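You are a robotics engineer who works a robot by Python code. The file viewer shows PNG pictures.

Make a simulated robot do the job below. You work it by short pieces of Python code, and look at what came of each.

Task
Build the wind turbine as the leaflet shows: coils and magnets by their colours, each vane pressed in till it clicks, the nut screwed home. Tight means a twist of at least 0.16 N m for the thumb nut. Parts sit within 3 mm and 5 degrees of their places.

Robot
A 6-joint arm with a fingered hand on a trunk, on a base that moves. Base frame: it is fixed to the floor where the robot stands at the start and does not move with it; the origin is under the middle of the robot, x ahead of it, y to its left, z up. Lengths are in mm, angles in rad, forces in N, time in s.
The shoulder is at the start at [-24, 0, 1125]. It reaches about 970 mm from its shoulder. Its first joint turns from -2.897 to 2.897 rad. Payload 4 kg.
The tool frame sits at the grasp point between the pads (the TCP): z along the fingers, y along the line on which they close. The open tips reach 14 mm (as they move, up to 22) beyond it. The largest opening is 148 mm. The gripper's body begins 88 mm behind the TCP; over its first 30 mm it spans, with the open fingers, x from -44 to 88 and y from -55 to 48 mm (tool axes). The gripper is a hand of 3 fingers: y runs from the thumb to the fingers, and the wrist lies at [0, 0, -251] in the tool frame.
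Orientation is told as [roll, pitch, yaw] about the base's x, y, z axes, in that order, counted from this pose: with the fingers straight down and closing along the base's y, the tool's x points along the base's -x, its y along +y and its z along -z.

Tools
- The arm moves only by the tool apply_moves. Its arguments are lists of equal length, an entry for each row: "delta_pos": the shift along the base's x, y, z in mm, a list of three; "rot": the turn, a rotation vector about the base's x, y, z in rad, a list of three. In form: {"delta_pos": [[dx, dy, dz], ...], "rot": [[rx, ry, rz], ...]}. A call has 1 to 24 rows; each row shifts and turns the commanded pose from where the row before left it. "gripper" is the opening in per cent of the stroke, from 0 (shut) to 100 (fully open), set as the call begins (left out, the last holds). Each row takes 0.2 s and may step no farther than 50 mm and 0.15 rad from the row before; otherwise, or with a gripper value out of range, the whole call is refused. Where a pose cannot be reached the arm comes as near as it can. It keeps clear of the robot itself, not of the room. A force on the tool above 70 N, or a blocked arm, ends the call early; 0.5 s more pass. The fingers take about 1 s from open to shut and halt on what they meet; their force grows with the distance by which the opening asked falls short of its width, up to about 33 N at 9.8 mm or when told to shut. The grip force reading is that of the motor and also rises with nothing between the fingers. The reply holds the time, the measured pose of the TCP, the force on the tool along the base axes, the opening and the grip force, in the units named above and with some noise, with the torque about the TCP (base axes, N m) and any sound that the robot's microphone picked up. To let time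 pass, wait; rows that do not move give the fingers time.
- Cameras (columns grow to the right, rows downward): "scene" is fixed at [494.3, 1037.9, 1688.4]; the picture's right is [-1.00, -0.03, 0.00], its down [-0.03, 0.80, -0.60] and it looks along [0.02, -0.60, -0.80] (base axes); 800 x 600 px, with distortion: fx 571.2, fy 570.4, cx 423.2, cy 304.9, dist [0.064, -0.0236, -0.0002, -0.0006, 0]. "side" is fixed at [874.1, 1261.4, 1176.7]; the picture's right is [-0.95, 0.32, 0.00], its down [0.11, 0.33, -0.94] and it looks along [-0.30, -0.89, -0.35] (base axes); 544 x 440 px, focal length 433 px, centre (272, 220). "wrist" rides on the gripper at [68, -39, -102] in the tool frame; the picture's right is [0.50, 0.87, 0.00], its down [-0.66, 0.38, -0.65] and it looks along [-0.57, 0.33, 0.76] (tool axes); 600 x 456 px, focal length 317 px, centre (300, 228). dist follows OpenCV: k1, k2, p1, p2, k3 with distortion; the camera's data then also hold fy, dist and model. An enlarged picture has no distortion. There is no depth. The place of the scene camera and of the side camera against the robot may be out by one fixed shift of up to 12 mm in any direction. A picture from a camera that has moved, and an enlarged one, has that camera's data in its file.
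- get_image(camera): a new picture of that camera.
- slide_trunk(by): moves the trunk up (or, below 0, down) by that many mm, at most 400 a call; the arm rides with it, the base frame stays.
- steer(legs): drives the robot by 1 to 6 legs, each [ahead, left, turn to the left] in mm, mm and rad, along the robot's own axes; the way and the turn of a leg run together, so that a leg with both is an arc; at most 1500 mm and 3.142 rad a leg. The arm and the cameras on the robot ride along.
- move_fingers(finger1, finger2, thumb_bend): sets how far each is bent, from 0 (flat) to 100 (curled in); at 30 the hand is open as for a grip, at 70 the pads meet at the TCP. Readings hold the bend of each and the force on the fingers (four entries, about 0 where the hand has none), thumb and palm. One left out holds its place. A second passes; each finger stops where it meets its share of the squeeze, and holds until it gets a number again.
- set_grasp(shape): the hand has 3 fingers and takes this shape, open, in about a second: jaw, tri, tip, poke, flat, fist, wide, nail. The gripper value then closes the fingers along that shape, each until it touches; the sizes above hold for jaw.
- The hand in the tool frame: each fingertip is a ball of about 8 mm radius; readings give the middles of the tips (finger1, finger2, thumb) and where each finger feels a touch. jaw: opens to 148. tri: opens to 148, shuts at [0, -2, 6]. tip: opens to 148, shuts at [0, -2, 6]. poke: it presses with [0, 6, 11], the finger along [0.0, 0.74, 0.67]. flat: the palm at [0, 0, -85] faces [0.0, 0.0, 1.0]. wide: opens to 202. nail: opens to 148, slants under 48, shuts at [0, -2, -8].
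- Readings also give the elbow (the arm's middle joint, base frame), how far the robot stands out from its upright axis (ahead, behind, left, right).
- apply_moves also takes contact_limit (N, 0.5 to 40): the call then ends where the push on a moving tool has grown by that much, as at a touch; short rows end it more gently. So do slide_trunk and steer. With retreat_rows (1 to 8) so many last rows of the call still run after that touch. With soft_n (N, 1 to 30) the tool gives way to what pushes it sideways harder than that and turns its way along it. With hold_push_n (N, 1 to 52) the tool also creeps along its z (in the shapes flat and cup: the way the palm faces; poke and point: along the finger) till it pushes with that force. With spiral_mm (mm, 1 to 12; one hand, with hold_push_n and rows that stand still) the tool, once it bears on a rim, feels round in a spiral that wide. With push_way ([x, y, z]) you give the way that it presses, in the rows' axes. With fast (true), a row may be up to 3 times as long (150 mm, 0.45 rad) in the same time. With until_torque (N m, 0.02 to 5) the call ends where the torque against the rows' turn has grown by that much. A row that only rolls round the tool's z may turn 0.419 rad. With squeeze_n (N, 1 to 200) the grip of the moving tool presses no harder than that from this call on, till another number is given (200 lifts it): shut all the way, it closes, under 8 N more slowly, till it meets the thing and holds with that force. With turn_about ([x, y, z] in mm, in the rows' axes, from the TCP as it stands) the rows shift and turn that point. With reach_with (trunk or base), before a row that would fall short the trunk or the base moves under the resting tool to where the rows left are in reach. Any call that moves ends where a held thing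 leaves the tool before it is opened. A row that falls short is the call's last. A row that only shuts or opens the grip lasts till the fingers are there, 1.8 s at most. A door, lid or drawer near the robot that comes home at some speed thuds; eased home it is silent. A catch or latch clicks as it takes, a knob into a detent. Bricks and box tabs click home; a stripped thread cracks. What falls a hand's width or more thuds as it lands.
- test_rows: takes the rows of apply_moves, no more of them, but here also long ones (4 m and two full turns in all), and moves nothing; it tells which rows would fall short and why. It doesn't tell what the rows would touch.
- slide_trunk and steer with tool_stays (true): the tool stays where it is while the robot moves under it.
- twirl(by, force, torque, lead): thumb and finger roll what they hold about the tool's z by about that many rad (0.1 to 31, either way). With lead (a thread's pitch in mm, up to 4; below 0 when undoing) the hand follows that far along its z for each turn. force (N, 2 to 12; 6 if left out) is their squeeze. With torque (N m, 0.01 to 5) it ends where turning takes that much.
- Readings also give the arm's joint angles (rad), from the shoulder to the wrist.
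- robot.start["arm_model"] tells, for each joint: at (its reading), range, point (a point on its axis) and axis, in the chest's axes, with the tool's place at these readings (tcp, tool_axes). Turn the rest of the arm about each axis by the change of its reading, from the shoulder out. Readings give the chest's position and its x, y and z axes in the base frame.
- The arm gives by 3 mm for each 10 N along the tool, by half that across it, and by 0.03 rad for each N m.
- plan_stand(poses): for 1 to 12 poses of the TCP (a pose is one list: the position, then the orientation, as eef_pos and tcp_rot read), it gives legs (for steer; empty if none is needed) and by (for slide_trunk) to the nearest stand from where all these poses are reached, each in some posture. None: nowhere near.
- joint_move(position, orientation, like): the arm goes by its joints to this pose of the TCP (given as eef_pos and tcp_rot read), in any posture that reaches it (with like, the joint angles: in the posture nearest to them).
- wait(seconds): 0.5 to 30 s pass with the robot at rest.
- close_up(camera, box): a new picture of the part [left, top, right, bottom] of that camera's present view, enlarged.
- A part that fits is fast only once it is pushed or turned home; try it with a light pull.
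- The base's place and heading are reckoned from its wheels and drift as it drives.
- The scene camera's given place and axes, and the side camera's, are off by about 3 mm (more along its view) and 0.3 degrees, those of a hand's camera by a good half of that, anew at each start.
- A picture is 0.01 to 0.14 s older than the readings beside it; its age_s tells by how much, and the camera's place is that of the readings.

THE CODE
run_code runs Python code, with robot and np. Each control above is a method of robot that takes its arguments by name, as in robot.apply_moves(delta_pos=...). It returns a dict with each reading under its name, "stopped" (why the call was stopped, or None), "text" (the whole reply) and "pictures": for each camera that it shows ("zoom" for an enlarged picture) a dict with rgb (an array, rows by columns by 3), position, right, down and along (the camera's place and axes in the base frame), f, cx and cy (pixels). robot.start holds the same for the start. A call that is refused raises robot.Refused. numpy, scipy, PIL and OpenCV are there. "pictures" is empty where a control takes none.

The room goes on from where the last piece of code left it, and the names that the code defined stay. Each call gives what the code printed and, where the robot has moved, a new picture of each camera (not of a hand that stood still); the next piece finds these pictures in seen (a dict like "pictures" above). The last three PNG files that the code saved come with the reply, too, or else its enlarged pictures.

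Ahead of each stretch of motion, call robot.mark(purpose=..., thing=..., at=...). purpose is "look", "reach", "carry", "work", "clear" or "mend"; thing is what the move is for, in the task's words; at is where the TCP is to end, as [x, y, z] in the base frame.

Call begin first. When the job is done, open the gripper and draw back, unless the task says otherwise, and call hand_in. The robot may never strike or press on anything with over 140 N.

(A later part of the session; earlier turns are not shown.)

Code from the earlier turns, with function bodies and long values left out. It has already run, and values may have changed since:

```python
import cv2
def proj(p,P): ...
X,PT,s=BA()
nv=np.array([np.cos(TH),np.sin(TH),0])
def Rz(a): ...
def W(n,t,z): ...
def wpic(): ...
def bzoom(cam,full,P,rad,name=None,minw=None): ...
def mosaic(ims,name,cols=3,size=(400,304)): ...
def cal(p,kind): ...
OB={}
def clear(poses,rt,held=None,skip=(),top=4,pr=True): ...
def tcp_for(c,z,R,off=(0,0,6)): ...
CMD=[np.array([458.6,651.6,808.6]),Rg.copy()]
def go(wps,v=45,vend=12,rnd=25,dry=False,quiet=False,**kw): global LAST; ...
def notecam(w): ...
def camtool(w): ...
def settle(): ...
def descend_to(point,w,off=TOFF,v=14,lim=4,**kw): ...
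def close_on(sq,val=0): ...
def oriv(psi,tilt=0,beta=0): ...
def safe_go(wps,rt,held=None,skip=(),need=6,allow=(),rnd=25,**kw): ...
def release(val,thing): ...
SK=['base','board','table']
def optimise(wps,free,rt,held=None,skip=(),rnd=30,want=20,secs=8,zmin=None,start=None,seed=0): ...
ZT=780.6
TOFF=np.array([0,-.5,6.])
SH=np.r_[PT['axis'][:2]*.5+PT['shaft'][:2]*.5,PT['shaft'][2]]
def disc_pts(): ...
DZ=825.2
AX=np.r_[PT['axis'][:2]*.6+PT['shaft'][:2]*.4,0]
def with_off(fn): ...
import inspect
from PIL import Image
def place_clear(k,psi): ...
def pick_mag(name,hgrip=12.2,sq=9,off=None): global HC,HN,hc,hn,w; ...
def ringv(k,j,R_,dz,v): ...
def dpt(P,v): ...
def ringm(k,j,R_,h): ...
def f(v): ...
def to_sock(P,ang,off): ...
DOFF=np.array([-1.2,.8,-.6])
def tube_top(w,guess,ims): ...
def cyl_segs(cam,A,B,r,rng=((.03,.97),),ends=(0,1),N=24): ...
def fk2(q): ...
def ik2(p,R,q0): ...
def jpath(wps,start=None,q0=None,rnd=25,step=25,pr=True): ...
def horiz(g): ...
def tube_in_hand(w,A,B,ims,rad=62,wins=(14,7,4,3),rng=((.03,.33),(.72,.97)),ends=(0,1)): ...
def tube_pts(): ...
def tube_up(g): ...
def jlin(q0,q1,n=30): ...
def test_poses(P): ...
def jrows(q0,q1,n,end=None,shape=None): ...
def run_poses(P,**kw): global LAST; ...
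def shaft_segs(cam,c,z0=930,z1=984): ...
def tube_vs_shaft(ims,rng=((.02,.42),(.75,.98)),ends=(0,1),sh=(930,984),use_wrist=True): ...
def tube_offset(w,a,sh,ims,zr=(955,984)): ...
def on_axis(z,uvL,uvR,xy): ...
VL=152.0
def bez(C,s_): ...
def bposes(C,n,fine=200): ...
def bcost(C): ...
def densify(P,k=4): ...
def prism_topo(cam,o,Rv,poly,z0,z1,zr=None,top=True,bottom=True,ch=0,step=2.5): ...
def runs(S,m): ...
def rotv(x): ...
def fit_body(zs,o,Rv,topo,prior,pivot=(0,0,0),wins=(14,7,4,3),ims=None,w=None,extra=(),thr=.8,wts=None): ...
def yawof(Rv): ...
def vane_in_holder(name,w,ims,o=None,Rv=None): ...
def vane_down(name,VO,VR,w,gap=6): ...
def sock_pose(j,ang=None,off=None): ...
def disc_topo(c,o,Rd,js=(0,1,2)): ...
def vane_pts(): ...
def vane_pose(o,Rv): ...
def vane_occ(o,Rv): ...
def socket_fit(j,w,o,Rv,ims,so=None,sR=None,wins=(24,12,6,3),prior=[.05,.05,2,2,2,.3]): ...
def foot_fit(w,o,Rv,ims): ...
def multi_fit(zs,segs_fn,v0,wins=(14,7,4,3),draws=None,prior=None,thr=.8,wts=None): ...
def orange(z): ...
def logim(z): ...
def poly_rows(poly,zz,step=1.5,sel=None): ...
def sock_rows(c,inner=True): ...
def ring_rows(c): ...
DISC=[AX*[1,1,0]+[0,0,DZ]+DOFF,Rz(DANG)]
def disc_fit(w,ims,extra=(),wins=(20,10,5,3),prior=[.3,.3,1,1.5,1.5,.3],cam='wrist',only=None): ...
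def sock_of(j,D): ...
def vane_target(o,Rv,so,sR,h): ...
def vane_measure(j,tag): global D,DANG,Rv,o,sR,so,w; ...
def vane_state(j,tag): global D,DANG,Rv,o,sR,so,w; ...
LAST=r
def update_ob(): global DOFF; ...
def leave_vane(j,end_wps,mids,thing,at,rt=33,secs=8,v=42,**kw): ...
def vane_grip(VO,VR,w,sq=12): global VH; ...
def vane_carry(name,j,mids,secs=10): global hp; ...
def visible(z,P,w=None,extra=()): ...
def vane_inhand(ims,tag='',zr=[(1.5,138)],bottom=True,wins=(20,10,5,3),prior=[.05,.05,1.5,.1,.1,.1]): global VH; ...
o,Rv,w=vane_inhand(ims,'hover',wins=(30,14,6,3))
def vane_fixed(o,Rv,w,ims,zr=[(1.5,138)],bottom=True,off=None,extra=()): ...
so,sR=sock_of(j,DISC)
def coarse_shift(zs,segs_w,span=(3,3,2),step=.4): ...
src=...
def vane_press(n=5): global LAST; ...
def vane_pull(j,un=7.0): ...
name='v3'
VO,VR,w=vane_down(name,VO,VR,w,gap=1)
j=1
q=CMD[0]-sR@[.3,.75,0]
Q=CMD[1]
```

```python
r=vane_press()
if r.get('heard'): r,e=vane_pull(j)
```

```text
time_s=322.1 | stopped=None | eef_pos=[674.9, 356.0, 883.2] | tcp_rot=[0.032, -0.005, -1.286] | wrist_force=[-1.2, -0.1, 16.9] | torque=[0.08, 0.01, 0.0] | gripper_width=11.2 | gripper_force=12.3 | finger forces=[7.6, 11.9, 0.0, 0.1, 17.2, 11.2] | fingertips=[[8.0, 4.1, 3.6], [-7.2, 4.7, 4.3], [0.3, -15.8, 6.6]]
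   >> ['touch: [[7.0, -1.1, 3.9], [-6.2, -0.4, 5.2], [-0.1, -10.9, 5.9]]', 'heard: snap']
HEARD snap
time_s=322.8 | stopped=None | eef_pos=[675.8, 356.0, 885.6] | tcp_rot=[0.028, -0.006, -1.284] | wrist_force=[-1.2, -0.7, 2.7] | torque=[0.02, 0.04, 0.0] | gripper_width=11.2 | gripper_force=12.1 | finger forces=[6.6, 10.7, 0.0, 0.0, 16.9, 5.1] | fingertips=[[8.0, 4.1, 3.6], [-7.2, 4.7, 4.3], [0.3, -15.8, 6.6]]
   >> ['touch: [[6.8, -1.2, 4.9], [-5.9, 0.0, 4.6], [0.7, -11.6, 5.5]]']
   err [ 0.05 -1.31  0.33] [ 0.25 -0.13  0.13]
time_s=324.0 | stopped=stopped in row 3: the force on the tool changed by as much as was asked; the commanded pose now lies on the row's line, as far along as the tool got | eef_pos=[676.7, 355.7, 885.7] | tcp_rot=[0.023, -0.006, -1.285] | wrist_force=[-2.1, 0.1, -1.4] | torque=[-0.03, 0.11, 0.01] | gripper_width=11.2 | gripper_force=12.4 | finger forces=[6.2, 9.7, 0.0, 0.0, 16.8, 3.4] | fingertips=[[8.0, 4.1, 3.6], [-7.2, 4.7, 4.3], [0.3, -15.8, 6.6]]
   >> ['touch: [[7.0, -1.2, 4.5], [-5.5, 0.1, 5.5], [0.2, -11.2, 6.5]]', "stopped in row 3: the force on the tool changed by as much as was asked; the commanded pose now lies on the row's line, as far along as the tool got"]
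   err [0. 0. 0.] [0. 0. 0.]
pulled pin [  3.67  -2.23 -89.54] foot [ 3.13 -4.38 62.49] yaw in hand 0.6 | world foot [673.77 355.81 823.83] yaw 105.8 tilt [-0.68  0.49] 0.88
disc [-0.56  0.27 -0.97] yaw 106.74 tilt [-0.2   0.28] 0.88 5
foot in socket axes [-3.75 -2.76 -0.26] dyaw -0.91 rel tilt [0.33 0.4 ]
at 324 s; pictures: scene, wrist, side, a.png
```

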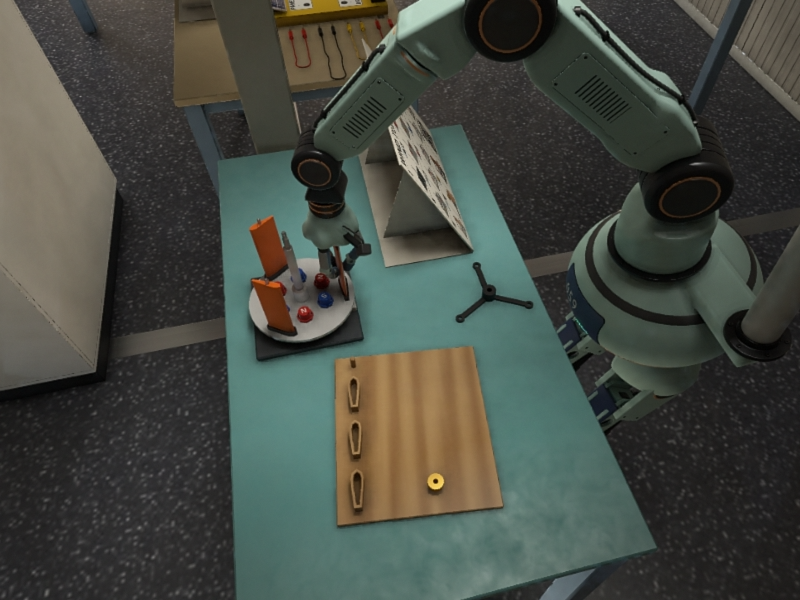

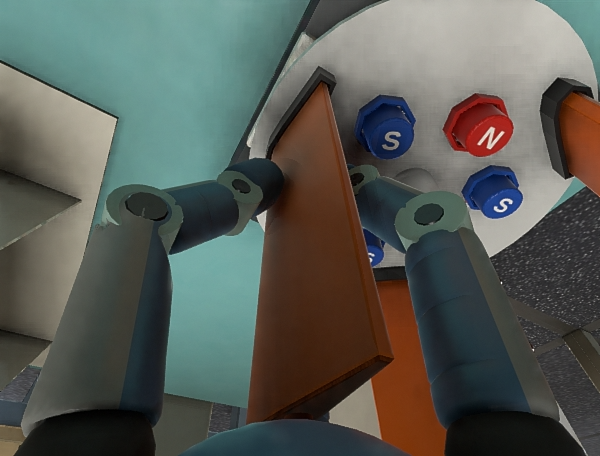

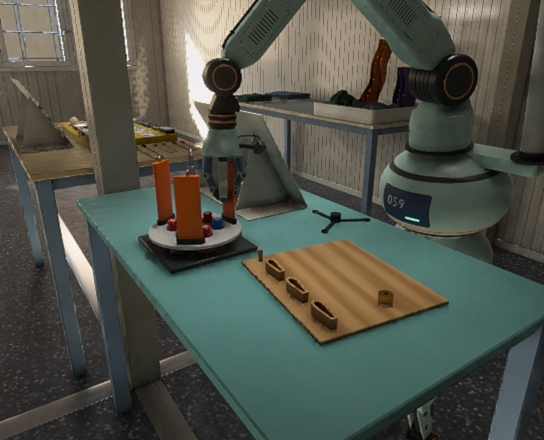

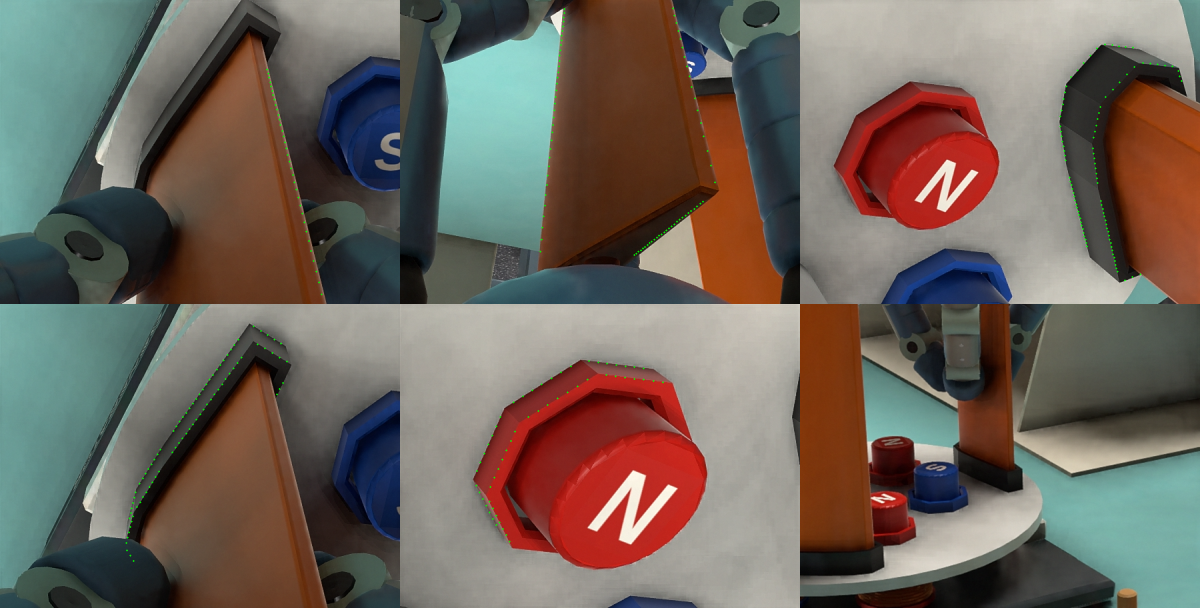

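```python
update_ob(); release(34,'vane')
print({k_:PT[k_] for k_ in ('sp','sp1','sp2','sp3','nut')}); print([ (np.degrees(np.arctan2(*(PT[k_]-PT['sp'])[1::-1])).round(1),np.hypot(*(PT[k_]-PT['sp'])[:2]).round(1)) for k_ in ('sp1','sp2','sp3')])
f_=robot.get_image(camera='scene')['pictures']['scene']; z=bzoom('scene',f_,PT['sp']-[0,0,15],78); ZSP1=cal(z,'scene'); Image.fromarray(np.clip(z['rgb']*1.8,0,255).astype(np.uint8)).resize((1200,903),Image.BICUBIC).save('a.png'); print(z['rgb'].shape)
f_=robot.get_image(camera='side')['pictures']['side']; z=bzoom('side',f_,PT['sp']-[0,0,15],70); ZSP2=cal(z,'side'); Image.fromarray(np.clip(z['rgb']*2,0,255).astype(np.uint8)).resize((1088,880),Image.BICUBIC).save('b.png')
```

```text
time_s=325.2 | stopped=None | wrist_force=[0.2, 0.1, 2.0] | gripper_width=51.9 | finger forces=[0.0, 0.1, 0.0, 0.0, 0.0, 1.1]
   >> ['mean force: [-0.55, -0.19, 0.25]']
{'sp': array([385.99, 334.29, 802.44]), 'sp1': array([408.18, 255.32, 785.43]), 'sp2': array([306.07, 354.72, 785.43]), 'sp3': array([443.04, 393.33, 785.4 ]), 'nut': array([483.64, 724.96, 804.38])}
[(np.float64(-74.3), np.float64(82.0)), (np.float64(165.7), np.float64(82.5)), (np.float64(46.0), np.float64(82.1))]
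(602, 800, 3)
at 325 s; pictures: scene, wrist, side, a.png, b.png
```

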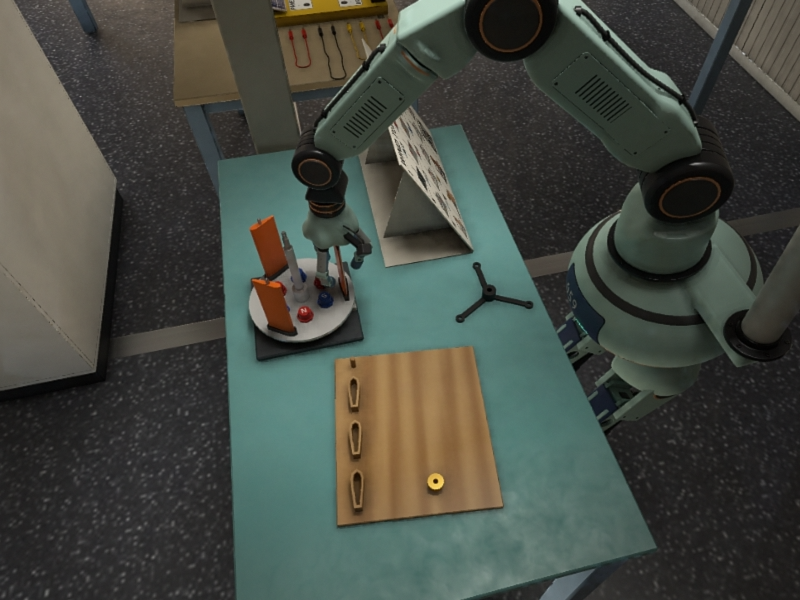

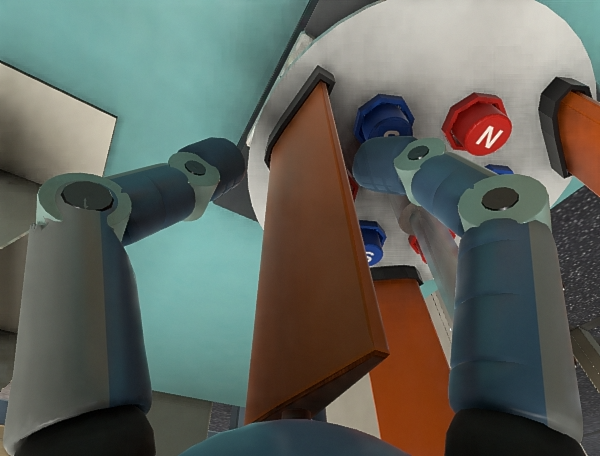

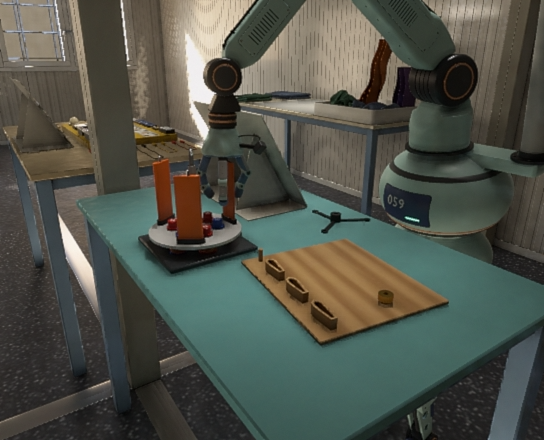

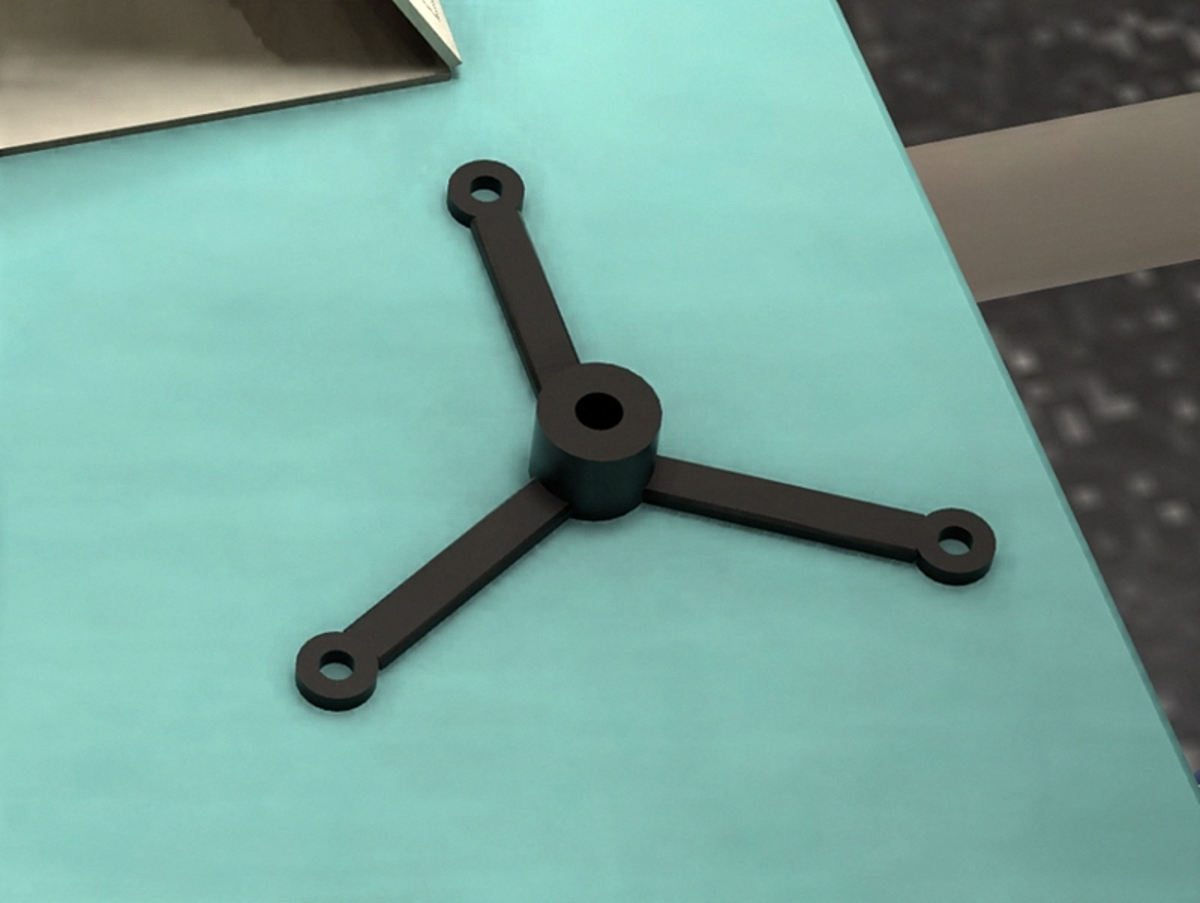

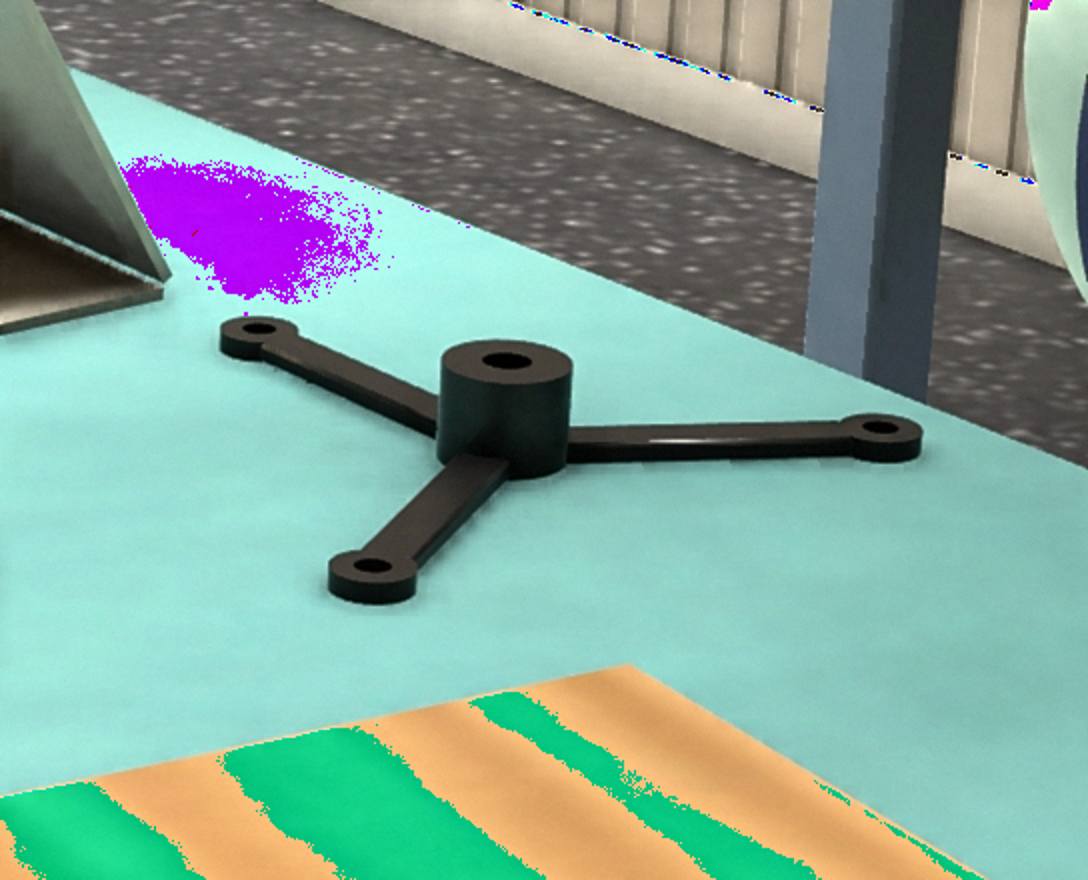

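```python
def ngon(r,n=32,c=(0,0)): a=np.arange(n)*2*np.pi/n; return np.c_[c[0]+r*np.cos(a),c[1]+r*np.sin(a)]
def cyl_rows(c,r,z0,z1,ctr=(0,0),full_top=False,sides=True,n=72):
    a=np.arange(n)*2*np.pi/n; v=c[:2]-ctr; a=a+np.arctan2(v[1],v[0])+np.pi/2; U=np.c_[np.cos(a),np.sin(a)]; front=(U@v)>r; P=ctr+r*U; out=[]
    mt=np.ones(n,bool) if full_top and c[2]>z1 else (front!=(c[2]>z1)); mb=front!=(c[2]<z0)
    out+=runs(np.c_[P,np.full(n,z1)],mt)+runs(np.c_[P,np.full(n,z0)],mb)
    D=np.linalg.norm(v)
    if sides and D>r*1.2 and z1-z0>8:
        e=v/D; s_=np.array([-e[1],e[0]]); ca=r/D
        for sg in (1,-1): out.append(np.c_[np.tile(ctr+r*(ca*e+sg*np.sqrt(1-ca*ca)*s_),(8,1)),np.linspace(z0+6,z1-1,8)])
    return out
SPD=dict(rh=13.9,hh=22,re=8.8,wa=5,ha=5,L=82.2)
def spider_topo(cam,o,Rs):
    c=Rs.T@(cam-o); S=SPD; out=[]; arms=[Rz(120*i) for i in range(3)]
    for rw in cyl_rows(c,S['rh'],0,S['hh'],full_top=True):
        d=np.min([np.where((rw@A)[:,0]>0,np.abs((rw@A)[:,1]),99) for A in arms],0); out+=runs(rw,(d>S['wa']+3)|(rw[:,2]>10))
    if c[2]>S['hh']: out.append(np.c_[ngon(5.45,30),np.full(30,S['hh'])])
    hubs=np.array([[0,0,h_,S['rh']+.8] for h_ in (6,11,16)])
    for A in arms:
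        ca=A.T@c; rws=[]
        for sg in (1,-1): rws.append(np.c_[np.linspace(20,70,22),np.full(22,sg*S['wa']),np.full(22,0 if sg*ca[1]>S['wa'] else S['ha'])])
        for rw in cyl_rows(ca,S['re'],0,S['ha'],ctr=np.array([S['L'],0]),n=40): rws+=runs(rw,(rw[:,0]>S['L']-4))
        for rw in rws:
            P=rw@A.T; d=P-c; L=np.linalg.norm(d,axis=1); d/=L[:,None]; s_=d@(hubs[:,:3]-c).T; dist=np.sqrt(np.maximum(((hubs[:,:3]-c)**2).sum(1)[None]-s_**2,0))
            out+=runs(P,~((dist<hubs[:,3]+2)&(s_<L[:,None])).any(1))
    return out
ims=[]; SO,SR,inl=fit_body([ZSP1,ZSP2],PT['sp']*[1,1,0]+[0,0,ZT],Rz(45.8),spider_topo,[.1,.1,3,3,3,.1],ims=ims,wins=(8,5,3)); print(SO,yawof(SR),SR[:2,2]*57.3,inl); mosaic(ims,'a.png',2,size=(600,456))
for psi in (-44.2,-164.2):
  for lean in (0,3,5):
    Q=oriv(psi,lean,175); g=tcp_for(SO,ZT+14,Q); print(psi,lean,end=' '); clear([(g,Q)],27,skip=SK+['sp'],top=2)
    print('   ',test_poses([(CMD[0]+[0,0,110],CMD[1]),(W(600,260,990),oriv(-100)),(g+[0,0,60],Q),(g,Q)])['text'].split('\n')[0][:400])
```

```text
[385.77 334.52 780.37] 45.74298179738658 [-0.04 -0.04] 0.88
-44.2 0 clear [('leaf', (71.2, 'palm', [461, 220, 801])), ('leafback', (136.3, 'wrist', [461, 220, 801]))] reach 266 266
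    would fall short: row 3, 4 (row 3: joint 3 at its end (1 is at the shoulder); short by 38.0 mm and 0.192 rad; the last pose is in reach with the trunk moved by -200.0 mm; with reach_with the robot looks for a place from which the rows are in reach)
-44.2 3 clear [('leaf', (67.7, 'palm', [461, 220, 801])), ('leafback', (125.8, 'wrist', [461, 220, 801]))] reach 280 280
    would fall short: row 3, 4 (row 3: joint 3 at its end (1 is at the shoulder); short by 18.0 mm and 0.087 rad; the last pose is in reach with the trunk moved by -50.0 mm; with reach_with the robot looks for a place from which the rows are in reach)
-44.2 5 clear [('leaf', (65.5, 'palm', [461, 220, 801])), ('leafback', (118.9, 'wrist', [461, 220, 801]))] reach 288 288
    every row is in reach
-164.2 0 clear [('leaf', (71.2, 'palm', [461, 220, 801])), ('leafback', (136.3, 'wrist', [461, 220, 801]))] reach 266 266
    would fall short: row 3, 4 (row 3: joint 3 at its end (1 is at the shoulder); short by 33.0 mm and 0.192 rad; the last pose is in reach with the trunk moved by -200.0 mm; with reach_with the robot looks for a place from which the rows are in reach)
-164.2 3 clear [('leaf', (67.7, 'palm', [461, 220, 801])), ('leafback', (125.8, 'wrist', [461, 220, 801]))] reach 280 280
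    would fall short: row 3, 4 (row 3: joint 3 at its end (1 is at the shoulder); short by 17.0 mm and 0.087 rad; another posture of the arm reaches the last pose; with reach_with the robot looks for a place from which the rows are in reach)
-164.2 5 clear [('leaf', (65.5, 'palm', [461, 220, 801])), ('leafback', (118.9, 'wrist', [461, 220, 801]))] reach 288 288
    every row is in reach
at 325 s; pictures: scene, wrist, side, a.png
```

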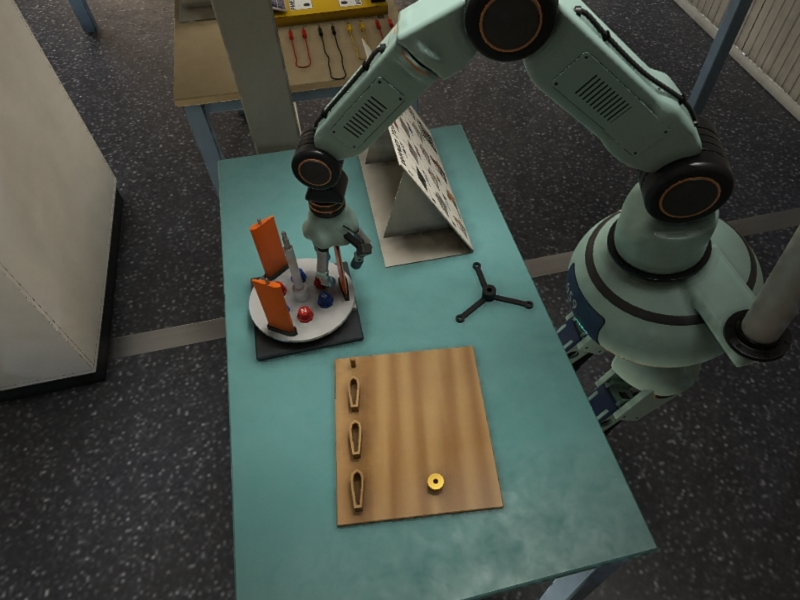

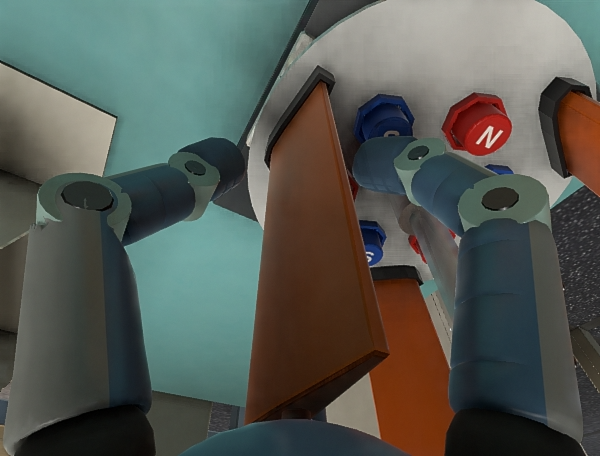

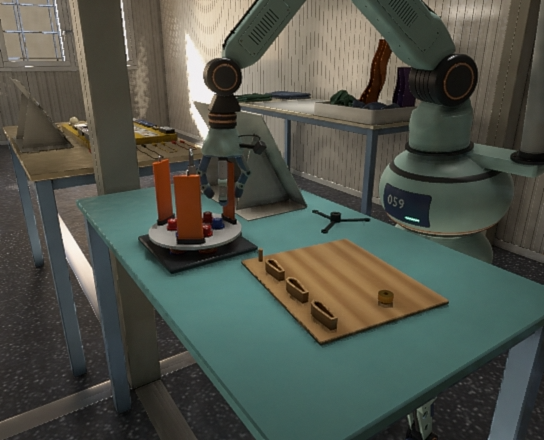

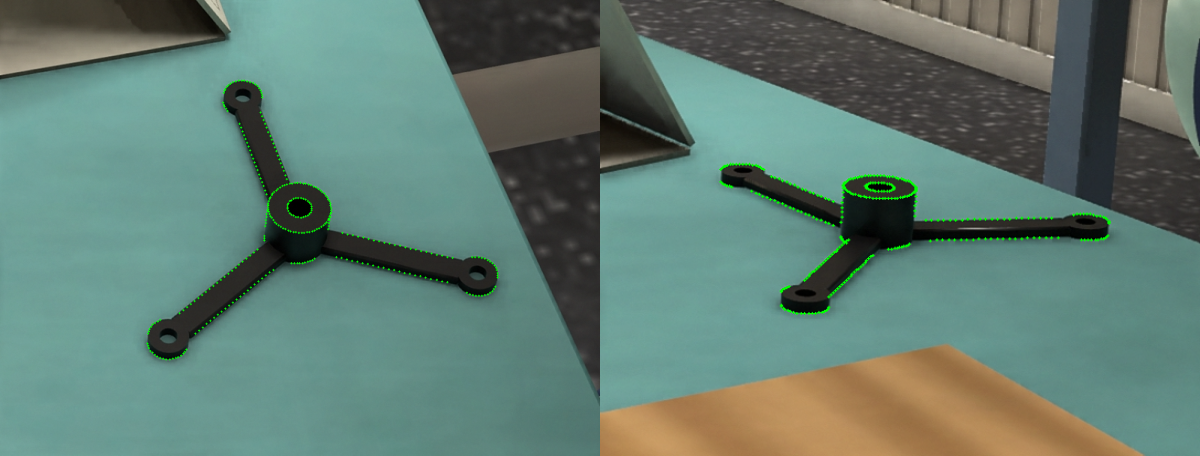

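```python
Qs_=oriv(-44.2,5.5,175); g=tcp_for(SO+DOFF,ZT+13.8,Qs_); hv=g-Qs_[:,2]*30
r=leave_vane(1,[(W(500,232,900),Qs_),(hv-Qs_[:,2]*18,Qs_),(hv,Qs_)],[(W(680,205,1010),oriv(-68))],'spider',g,rt=30,secs=4,gripper=29)
w=settle(); notecam(w)
def spider_wrist(w,o,Rs,ims,prior,wins=(7,5,3),coarse_=True,extra=()):
    zs=[logim(cal(bzoom('wrist',w,o+Rs@[0,0,12],30),'wrist')),logim(cal(w,'wrist'))]
    if coarse_:
        sg=[[r_@Rs.T+o for S in spider_topo(z['position'],o,Rs) for r_ in runs(S,visible(z,S@Rs.T+o,w,extra))] for z in zs]; o=o+coarse_shift(zs,sg,span=(3.2,3.2,1.3))
    return fit_body(zs,o,Rs,spider_topo,prior,ims=ims,w=w,wins=wins,thr=.5,wts=[1,2.5],extra=extra)
ims=[]; o,Rs,inl=spider_wrist(w,SO+DOFF,Rz(45.74),ims,[.1,.1,1.5,6,6,1]); print(o-SO,yawof(Rs),Rs[:2,2]*57.3,inl); mosaic(ims,'a.png',2,size=(600,456))
```

```text
opt 144 925 -> 823 [[696, 167, 992, -79], [500, 232, 900, -44], [464, 220, 848, -44], [463, 221, 830, -44]]
clear [('vs1', (4.1, 'f1', [745, 162, 971])), ('sp', (18.7, 'f2', [463, 221, 834])), ('shaft', (27.8, 'palm', [745, 162, 901])), ('leaf', (30.1, 'palm', [635, 187, 963])), ('tube', (34.8, 'palm', [745, 162, 901])), ('mS3', (42.7, 'f1', [745, 162, 901]))] reach 286 547
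clear [('vs1', (-5.3, 'palm', [745, 162, 887])), ('sp', (15.5, 'f2', [463, 221, 830])), ('tube', (27.2, 'palm', [745, 162, 887])), ('shaft', (27.8, 'palm', [745, 162, 887])), ('mS3', (29.2, 'f1', [745, 162, 887])), ('mN1', (29.9, 'f2', [745, 162, 887]))] reach 286 547
time_s=328.4 | stopped=None | eef_pos=[387.7, 336.7, 829.6] | tcp_rot=[-0.056, 0.068, -0.778] | wrist_force=[0.3, -0.7, -0.4] | torque=[0.0, -0.01, 0.03] | gripper_width=41.8 | gripper_force=0.0 | finger forces=[0.0, 0.0, 0.0, 0.0, 0.0, 0.1] | fingertips=[[24.8, 14.6, 6.6], [-24.8, 14.0, 6.7], [-0.4, -29.0, 5.7]]
   err [-1.77 -0.58  0.5 ] [-0.06 -0.45 -0.27]
[-0.75  0.81 -0.3 ] 45.73042291673498 [-0.2   0.03] 0.76
at 328 s; pictures: scene, wrist, side, a.png
```

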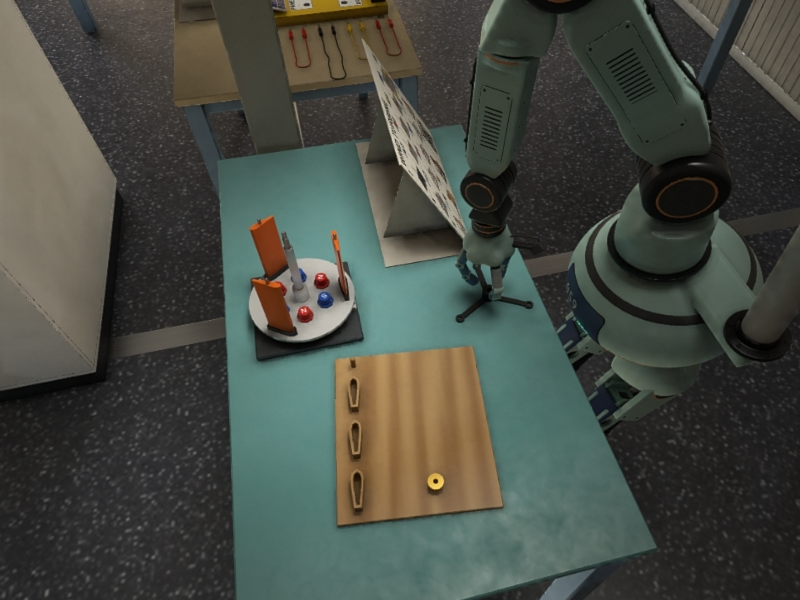

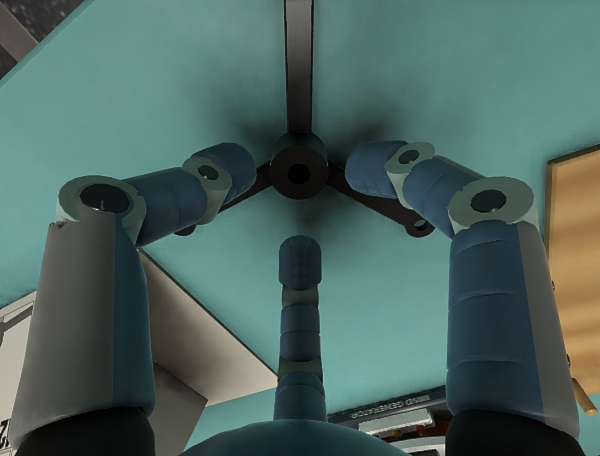

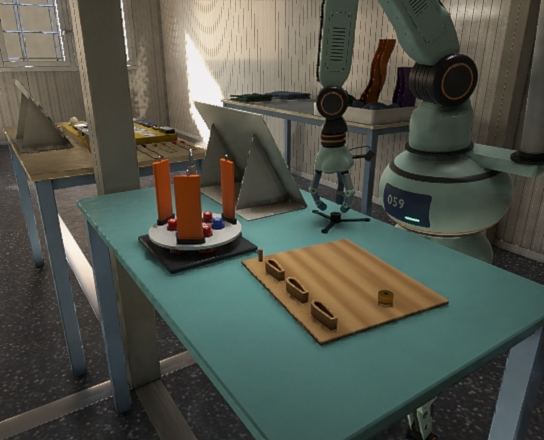

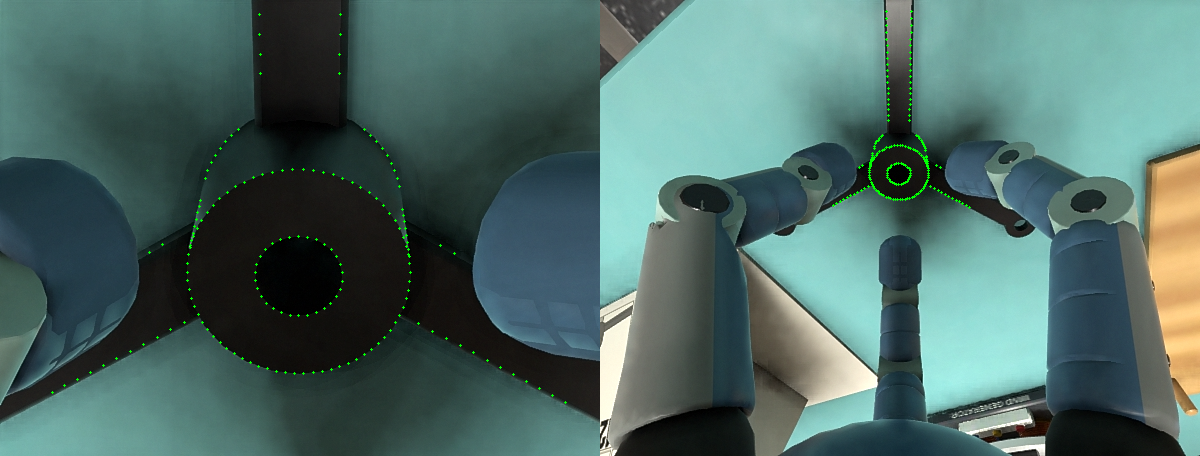

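```python
exec(inspect.getsource(spider_topo).replace("0 if sg*ca[1]>S['wa'] else S['ha']","1 if sg*ca[1]>S['wa'] else 4")); SPD['wa']=6
SO2,SR2=o.copy(),Rs.copy()
def pin_topo(cam,o,Rp):
    c=Rp.T@(cam-o); v=c[:2]/np.linalg.norm(c[:2]); s_=np.array([-v[1],v[0]]); out=[np.c_[np.tile(3*sg*s_,(6,1)),np.linspace(-11,-3.5,6)] for sg in (1,-1)]
    return out
def pins_fixed(ims,guess):
    out=[]
    for g_ in guess:
        zs=[cal(bzoom(cam,robot.get_image(camera=cam)['pictures'][cam],g_-[0,0,6],12),cam) for cam in ('scene','side')]
        for z in zs:
            d=np.clip(z['rgb']*1.5,0,255).astype(np.uint8); uv=proj(z,g_)[0]; x0,y0=int(uv[0])-75,int(uv[1])-45; c_=d[max(y0,0):y0+114,max(x0,0):x0+150].copy(); cv2.circle(c_,(75,45),1,(0,255,0),-1); ims.append(c_)
        out.append(zs)
    return out
ims=[]; PIN=[]
for j_ in range(3):
    so_,sR_=sock_pose(j_,off=np.array([-.3,1.2,0])); o_,R_=vane_fixed(so_,sR_,w,[],zr=[(20,138)],bottom=False,off=np.zeros(3)); PIN.append(o_+R_@[0,0,VL-1]); print('pin',PIN[-1],'r',np.hypot(*(PIN[-1][:2]-[749.0,383.3])).round(2),'az',np.degrees(np.arctan2(*(PIN[-1][:2]-[749.0,383.3])[::-1])).round(2))
PZ=pins_fixed(ims,PIN); mosaic([ims[i] for i in (0,2,4,1,3,5)],'a.png',3); print(np.mean(PIN,0))
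```

```text
fixed cams: foot [767.05 462.97 826.2 ] yaw -14.4 tilt [0.11 0.09] 0.81
pin [767.35 463.2  977.2 ] r 81.98 az 77.07
fixed cams: foot [670.11 357.97 826.33] yaw 108.1 tilt [0.   0.58] 0.77
pin [670.12 359.49 977.32] r 82.39 az -163.2
fixed cams: foot [808.53 326.78 826.6 ] yaw -132.0 tilt [-0.26  0.68] 0.91
pin [807.85 328.58 977.58] r 80.36 az -42.92
[748.44 383.76 977.37]
at 328 s; pictures: a.png
```

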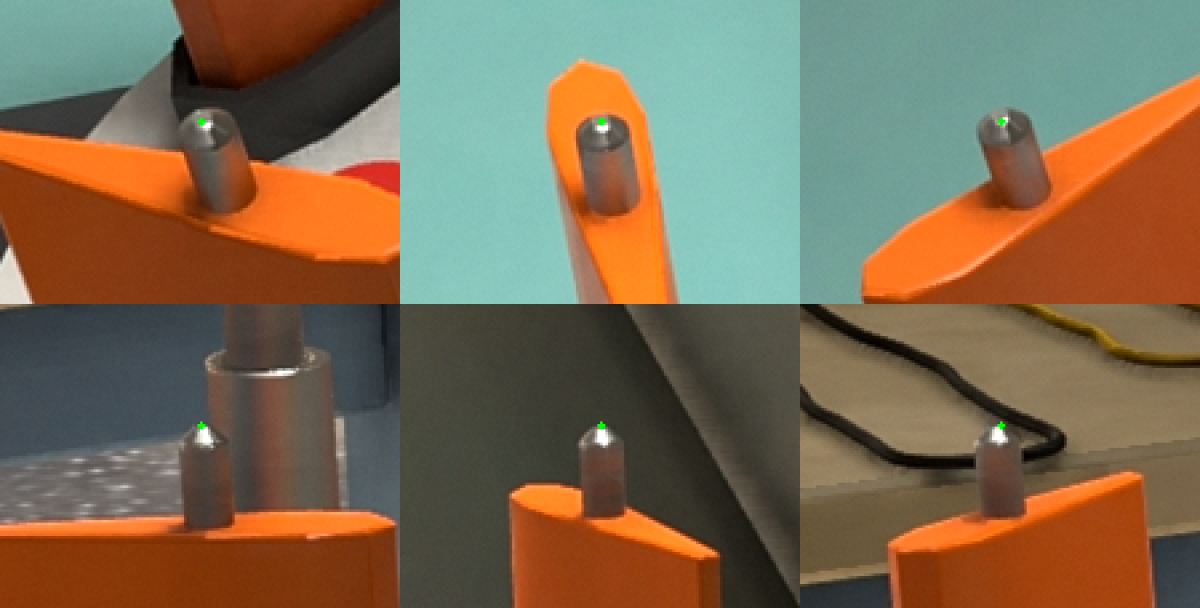

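```python
SYAW=77.0
r=descend_to(SO2+[0,0,13.8],w,off=TOFF); assert not r['stopped']
r=close_on(9)
def spider_inhand(ims,tag,o=None,Rs=None,prior=[.1,.1,.3,.2,.2,.3],extra=(),fixed=True,wins=(9,5,3)):
    """held spider: wrist picture, and the fixed cameras for its tilt"""
    global SH
    w=settle(); p,R=camtool(w)
    if o is None: o,Rs=p+R@SH[0],R@SH[1]
    o,Rs,inl=spider_wrist(w,o,Rs,ims,prior,extra=extra); print(tag,'wrist: hub foot',o,'yaw',yawof(Rs).round(2),'tilt',Rs[:2,2]*57.3,inl); of,Rf=o,Rs
    if fixed:
        zs=[logim(cal(bzoom(cam,robot.get_image(camera=cam)['pictures'][cam],o+[0,0,5],rad),cam)) for cam,rad in (('scene',80),('side',76))]; of=o-DOFF
        sg=[[r_@Rs.T+of for S in spider_topo(z['position'],of,Rs) for r_ in runs(S,visible(z,S@Rs.T+of,w,extra))] for z in zs]; of=of+coarse_shift(zs,sg,span=(2.8,2.8,2))
        of,Rf,inl=fit_body(zs,of,Rs,spider_topo,[.05]*6,ims=ims,w=w,wins=wins,thr=.5,extra=extra); print('   fixed: hub foot',of,'yaw',yawof(Rf).round(2),'tilt',Rf[:2,2]*57.3,inl)
    SH=((o-p)@R,R.T@Rs); print('   in hand',SH[0],'axis',SH[1][:2,2]*57.3); return o,Rs,of,Rf,w
ims=[]; o,Rs,of,Rf,w=spider_inhand(ims,'gripped',SO2,SR2); mosaic(ims,'a.png',2,size=(600,456))
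```

```text
time_s=329.5 | stopped=None | eef_pos=[385.8, 336.4, 801.0] | tcp_rot=[-0.058, 0.07, -0.78] | wrist_force=[-0.3, 0.3, 0.2] | torque=[-0.02, 0.03, 0.03] | gripper_width=41.8 | gripper_force=0.0 | finger forces=[0.1, 0.0, 0.0, 0.0, 0.0, 0.0] | fingertips=[[24.8, 14.6, 6.6], [-24.8, 14.0, 6.7], [-0.4, -29.0, 5.7]]
   err [-1.77 -0.88  1.28] [-0.06 -0.29 -0.37]
time_s=330.8 | stopped=None | eef_pos=[386.0, 336.5, 801.0] | tcp_rot=[-0.058, 0.07, -0.78] | wrist_force=[0.2, 0.5, 0.1] | torque=[-0.02, -0.02, -0.02] | gripper_width=23.8 | gripper_force=6.3 | finger forces=[6.2, 5.7, 0.1, 0.0, 6.2, 0.0] | fingertips=[[16.9, 9.7, 6.2], [-18.1, 10.1, 4.7], [-0.8, -19.4, 6.4]]
   >> ['mean force: [0.11, 0.04, 0.24]', 'touch: [[11.5, 7.7, 6.1], [-12.3, 8.9, 5.7], [-0.5, -12.5, 5.3]]']
gripped wrist: hub foot [386.71 337.   780.29] yaw 45.74 tilt [ 0.84 -0.42] 0.93
   fixed: hub foot [388.06 336.13 781.  ] yaw 45.66 tilt [ 0.4  -0.08] 0.92
   in hand [-1.06  2.08 19.65] axis [ 3.1  -3.09]
at 331 s; pictures: scene, wrist, side, a.png
```

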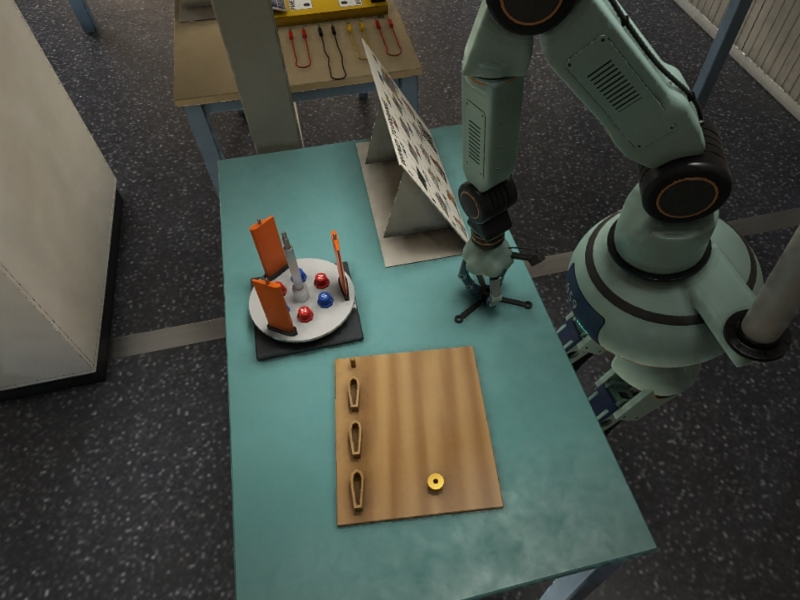

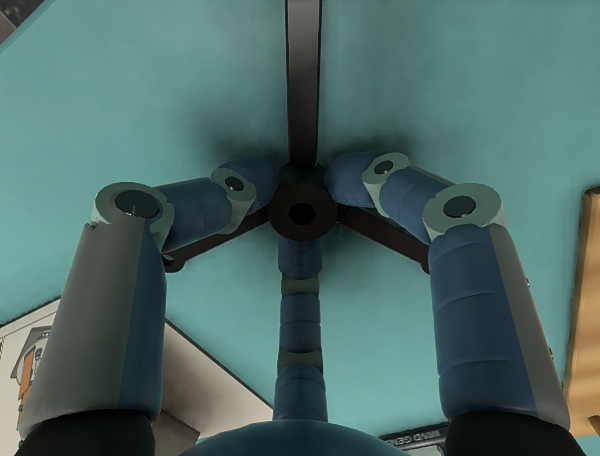

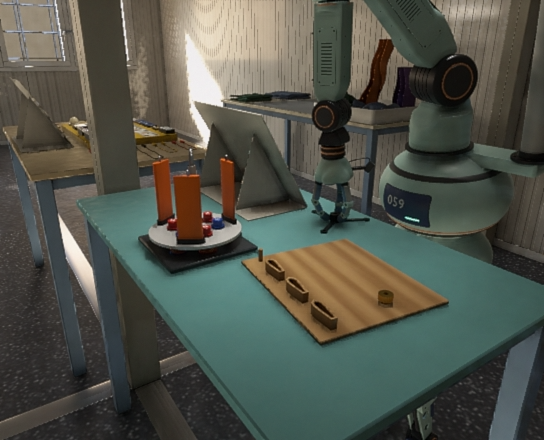

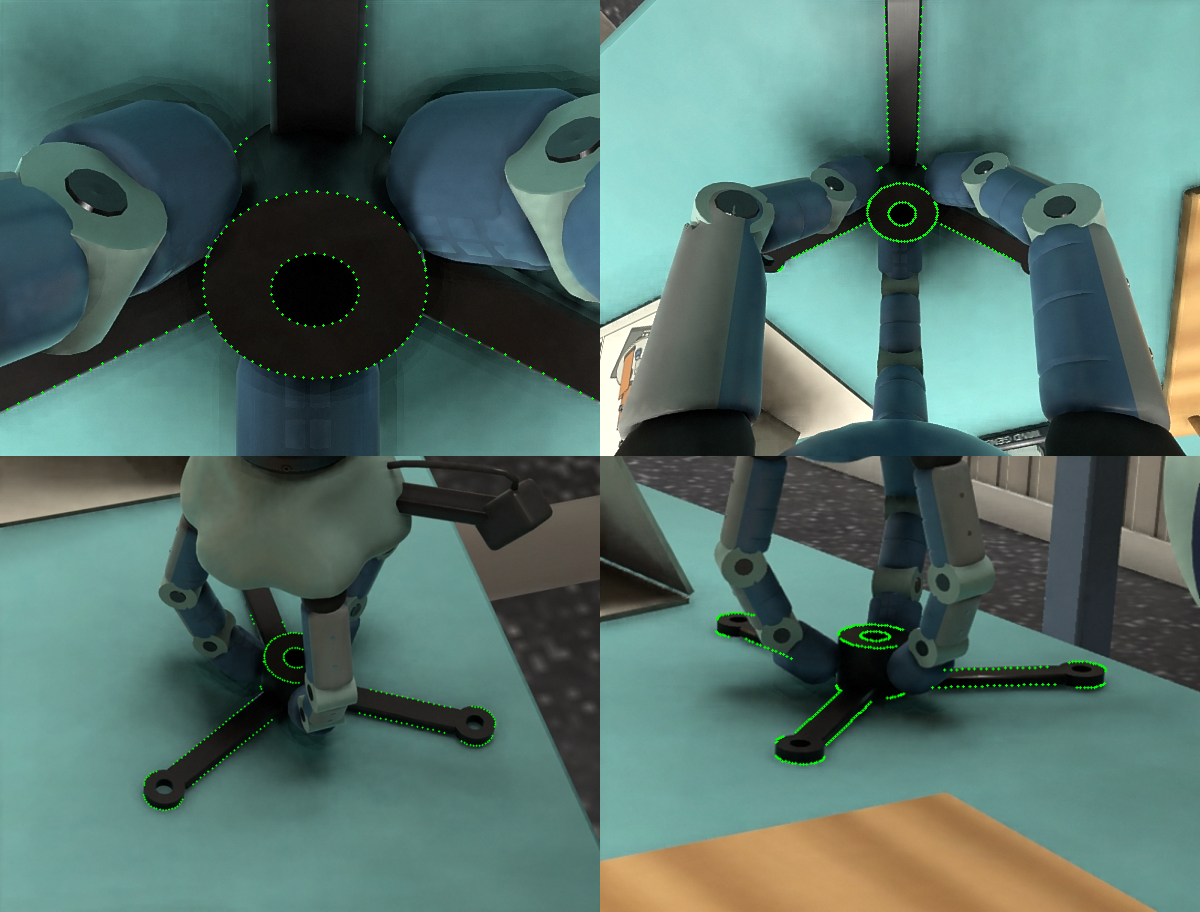

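```python
OB.pop('sp',None)
def spider_pts():
    P=[[0,0,11,14]]+[[*(Rz(120*i)@[s_,0,2.5]),r_] for i in range(3) for s_,r_ in ((25,6),(40,6),(55,6),(68,6),(82,9))]; return [[*(SH[0]+SH[1]@np.array(x[:3])),x[3]] for x in P]
SHAFT=np.array([749.0,383.3,0]); Q=Rz(SYAW)@SH[1].T; hov=AX*[1,1,0]+DOFF+[0,0,1002.3+11]-Q@SH[0]; p,R=camtool(wpic())
wps=[(p+[0,0,45]+nv*4,R),(W(570,262,985),Rz(12)@R),(W(740,212,1052),Q),(hov+[0,0,12],Q),(hov,Q)]; hp=spider_pts()
wps=optimise(wps,[1,2],19.5,held=hp,skip=SK,secs=8,want=28,rnd=28)
robot.mark(purpose='carry',thing='spider',at=(hov-[0,0,48]).tolist())
r=safe_go(wps,19.5,held=hp,skip=SK,need=6,v=38,vend=4,rnd=28); assert not r['stopped']
ims=[]; o,Rs,of,Rf,w=spider_inhand(ims,'hover'); mosaic(ims,'a.png',2,size=(600,456))
```

```text
opt 231 1290 -> 1089 [[465, 222, 845, -45], [605, 224, 893, -28], [711, 207, 1036, -32], [822, 170, 1044, -13], [822, 170, 1032, -13]]
clear [('shaft', (7.2, 'held', [822, 170, 1032])), ('leaf', (21.6, 'held', [464, 222, 823])), ('vs2', (28.0, 'held', [822, 170, 1032])), ('vs0', (28.0, 'held', [822, 170, 1032])), ('vs1', (28.0, 'held', [822, 170, 1032])), ('tube', (44.7, 'held', [822, 170, 1032]))] reach 286 653
time_s=334.5 | stopped=None | eef_pos=[746.5, 383.9, 1032.2] | tcp_rot=[-0.053, 0.049, -0.232] | wrist_force=[-0.4, -0.1, 0.1] | torque=[-0.02, 0.0, -0.01] | gripper_width=23.3 | gripper_force=9.5 | finger forces=[8.7, 8.0, 0.1, 0.0, 7.2, 0.1] | fingertips=[[16.9, 9.7, 6.2], [-16.6, 9.8, 5.3], [0.1, -18.9, 5.7]]
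   >> ['touch: [[12.3, 7.9, 5.4], [-11.7, 9.1, 6.2], [-1.7, -11.8, 4.7]]']
   err [-2.57  0.71  0.08] [-0.01 -0.3  -0.04]
hover wrist: hub foot [ 748.99  383.37 1012.82] yaw 79.53 tilt [0.64 1.06] 0.89
   fixed: hub foot [ 749.73  382.85 1013.58] yaw 79.66 tilt [-0.08  1.27] 0.82
   in hand [-1.01  2.26 19.52] axis [ 2.47 -1.84]
at 334 s; pictures: scene, wrist, side, a.png
```

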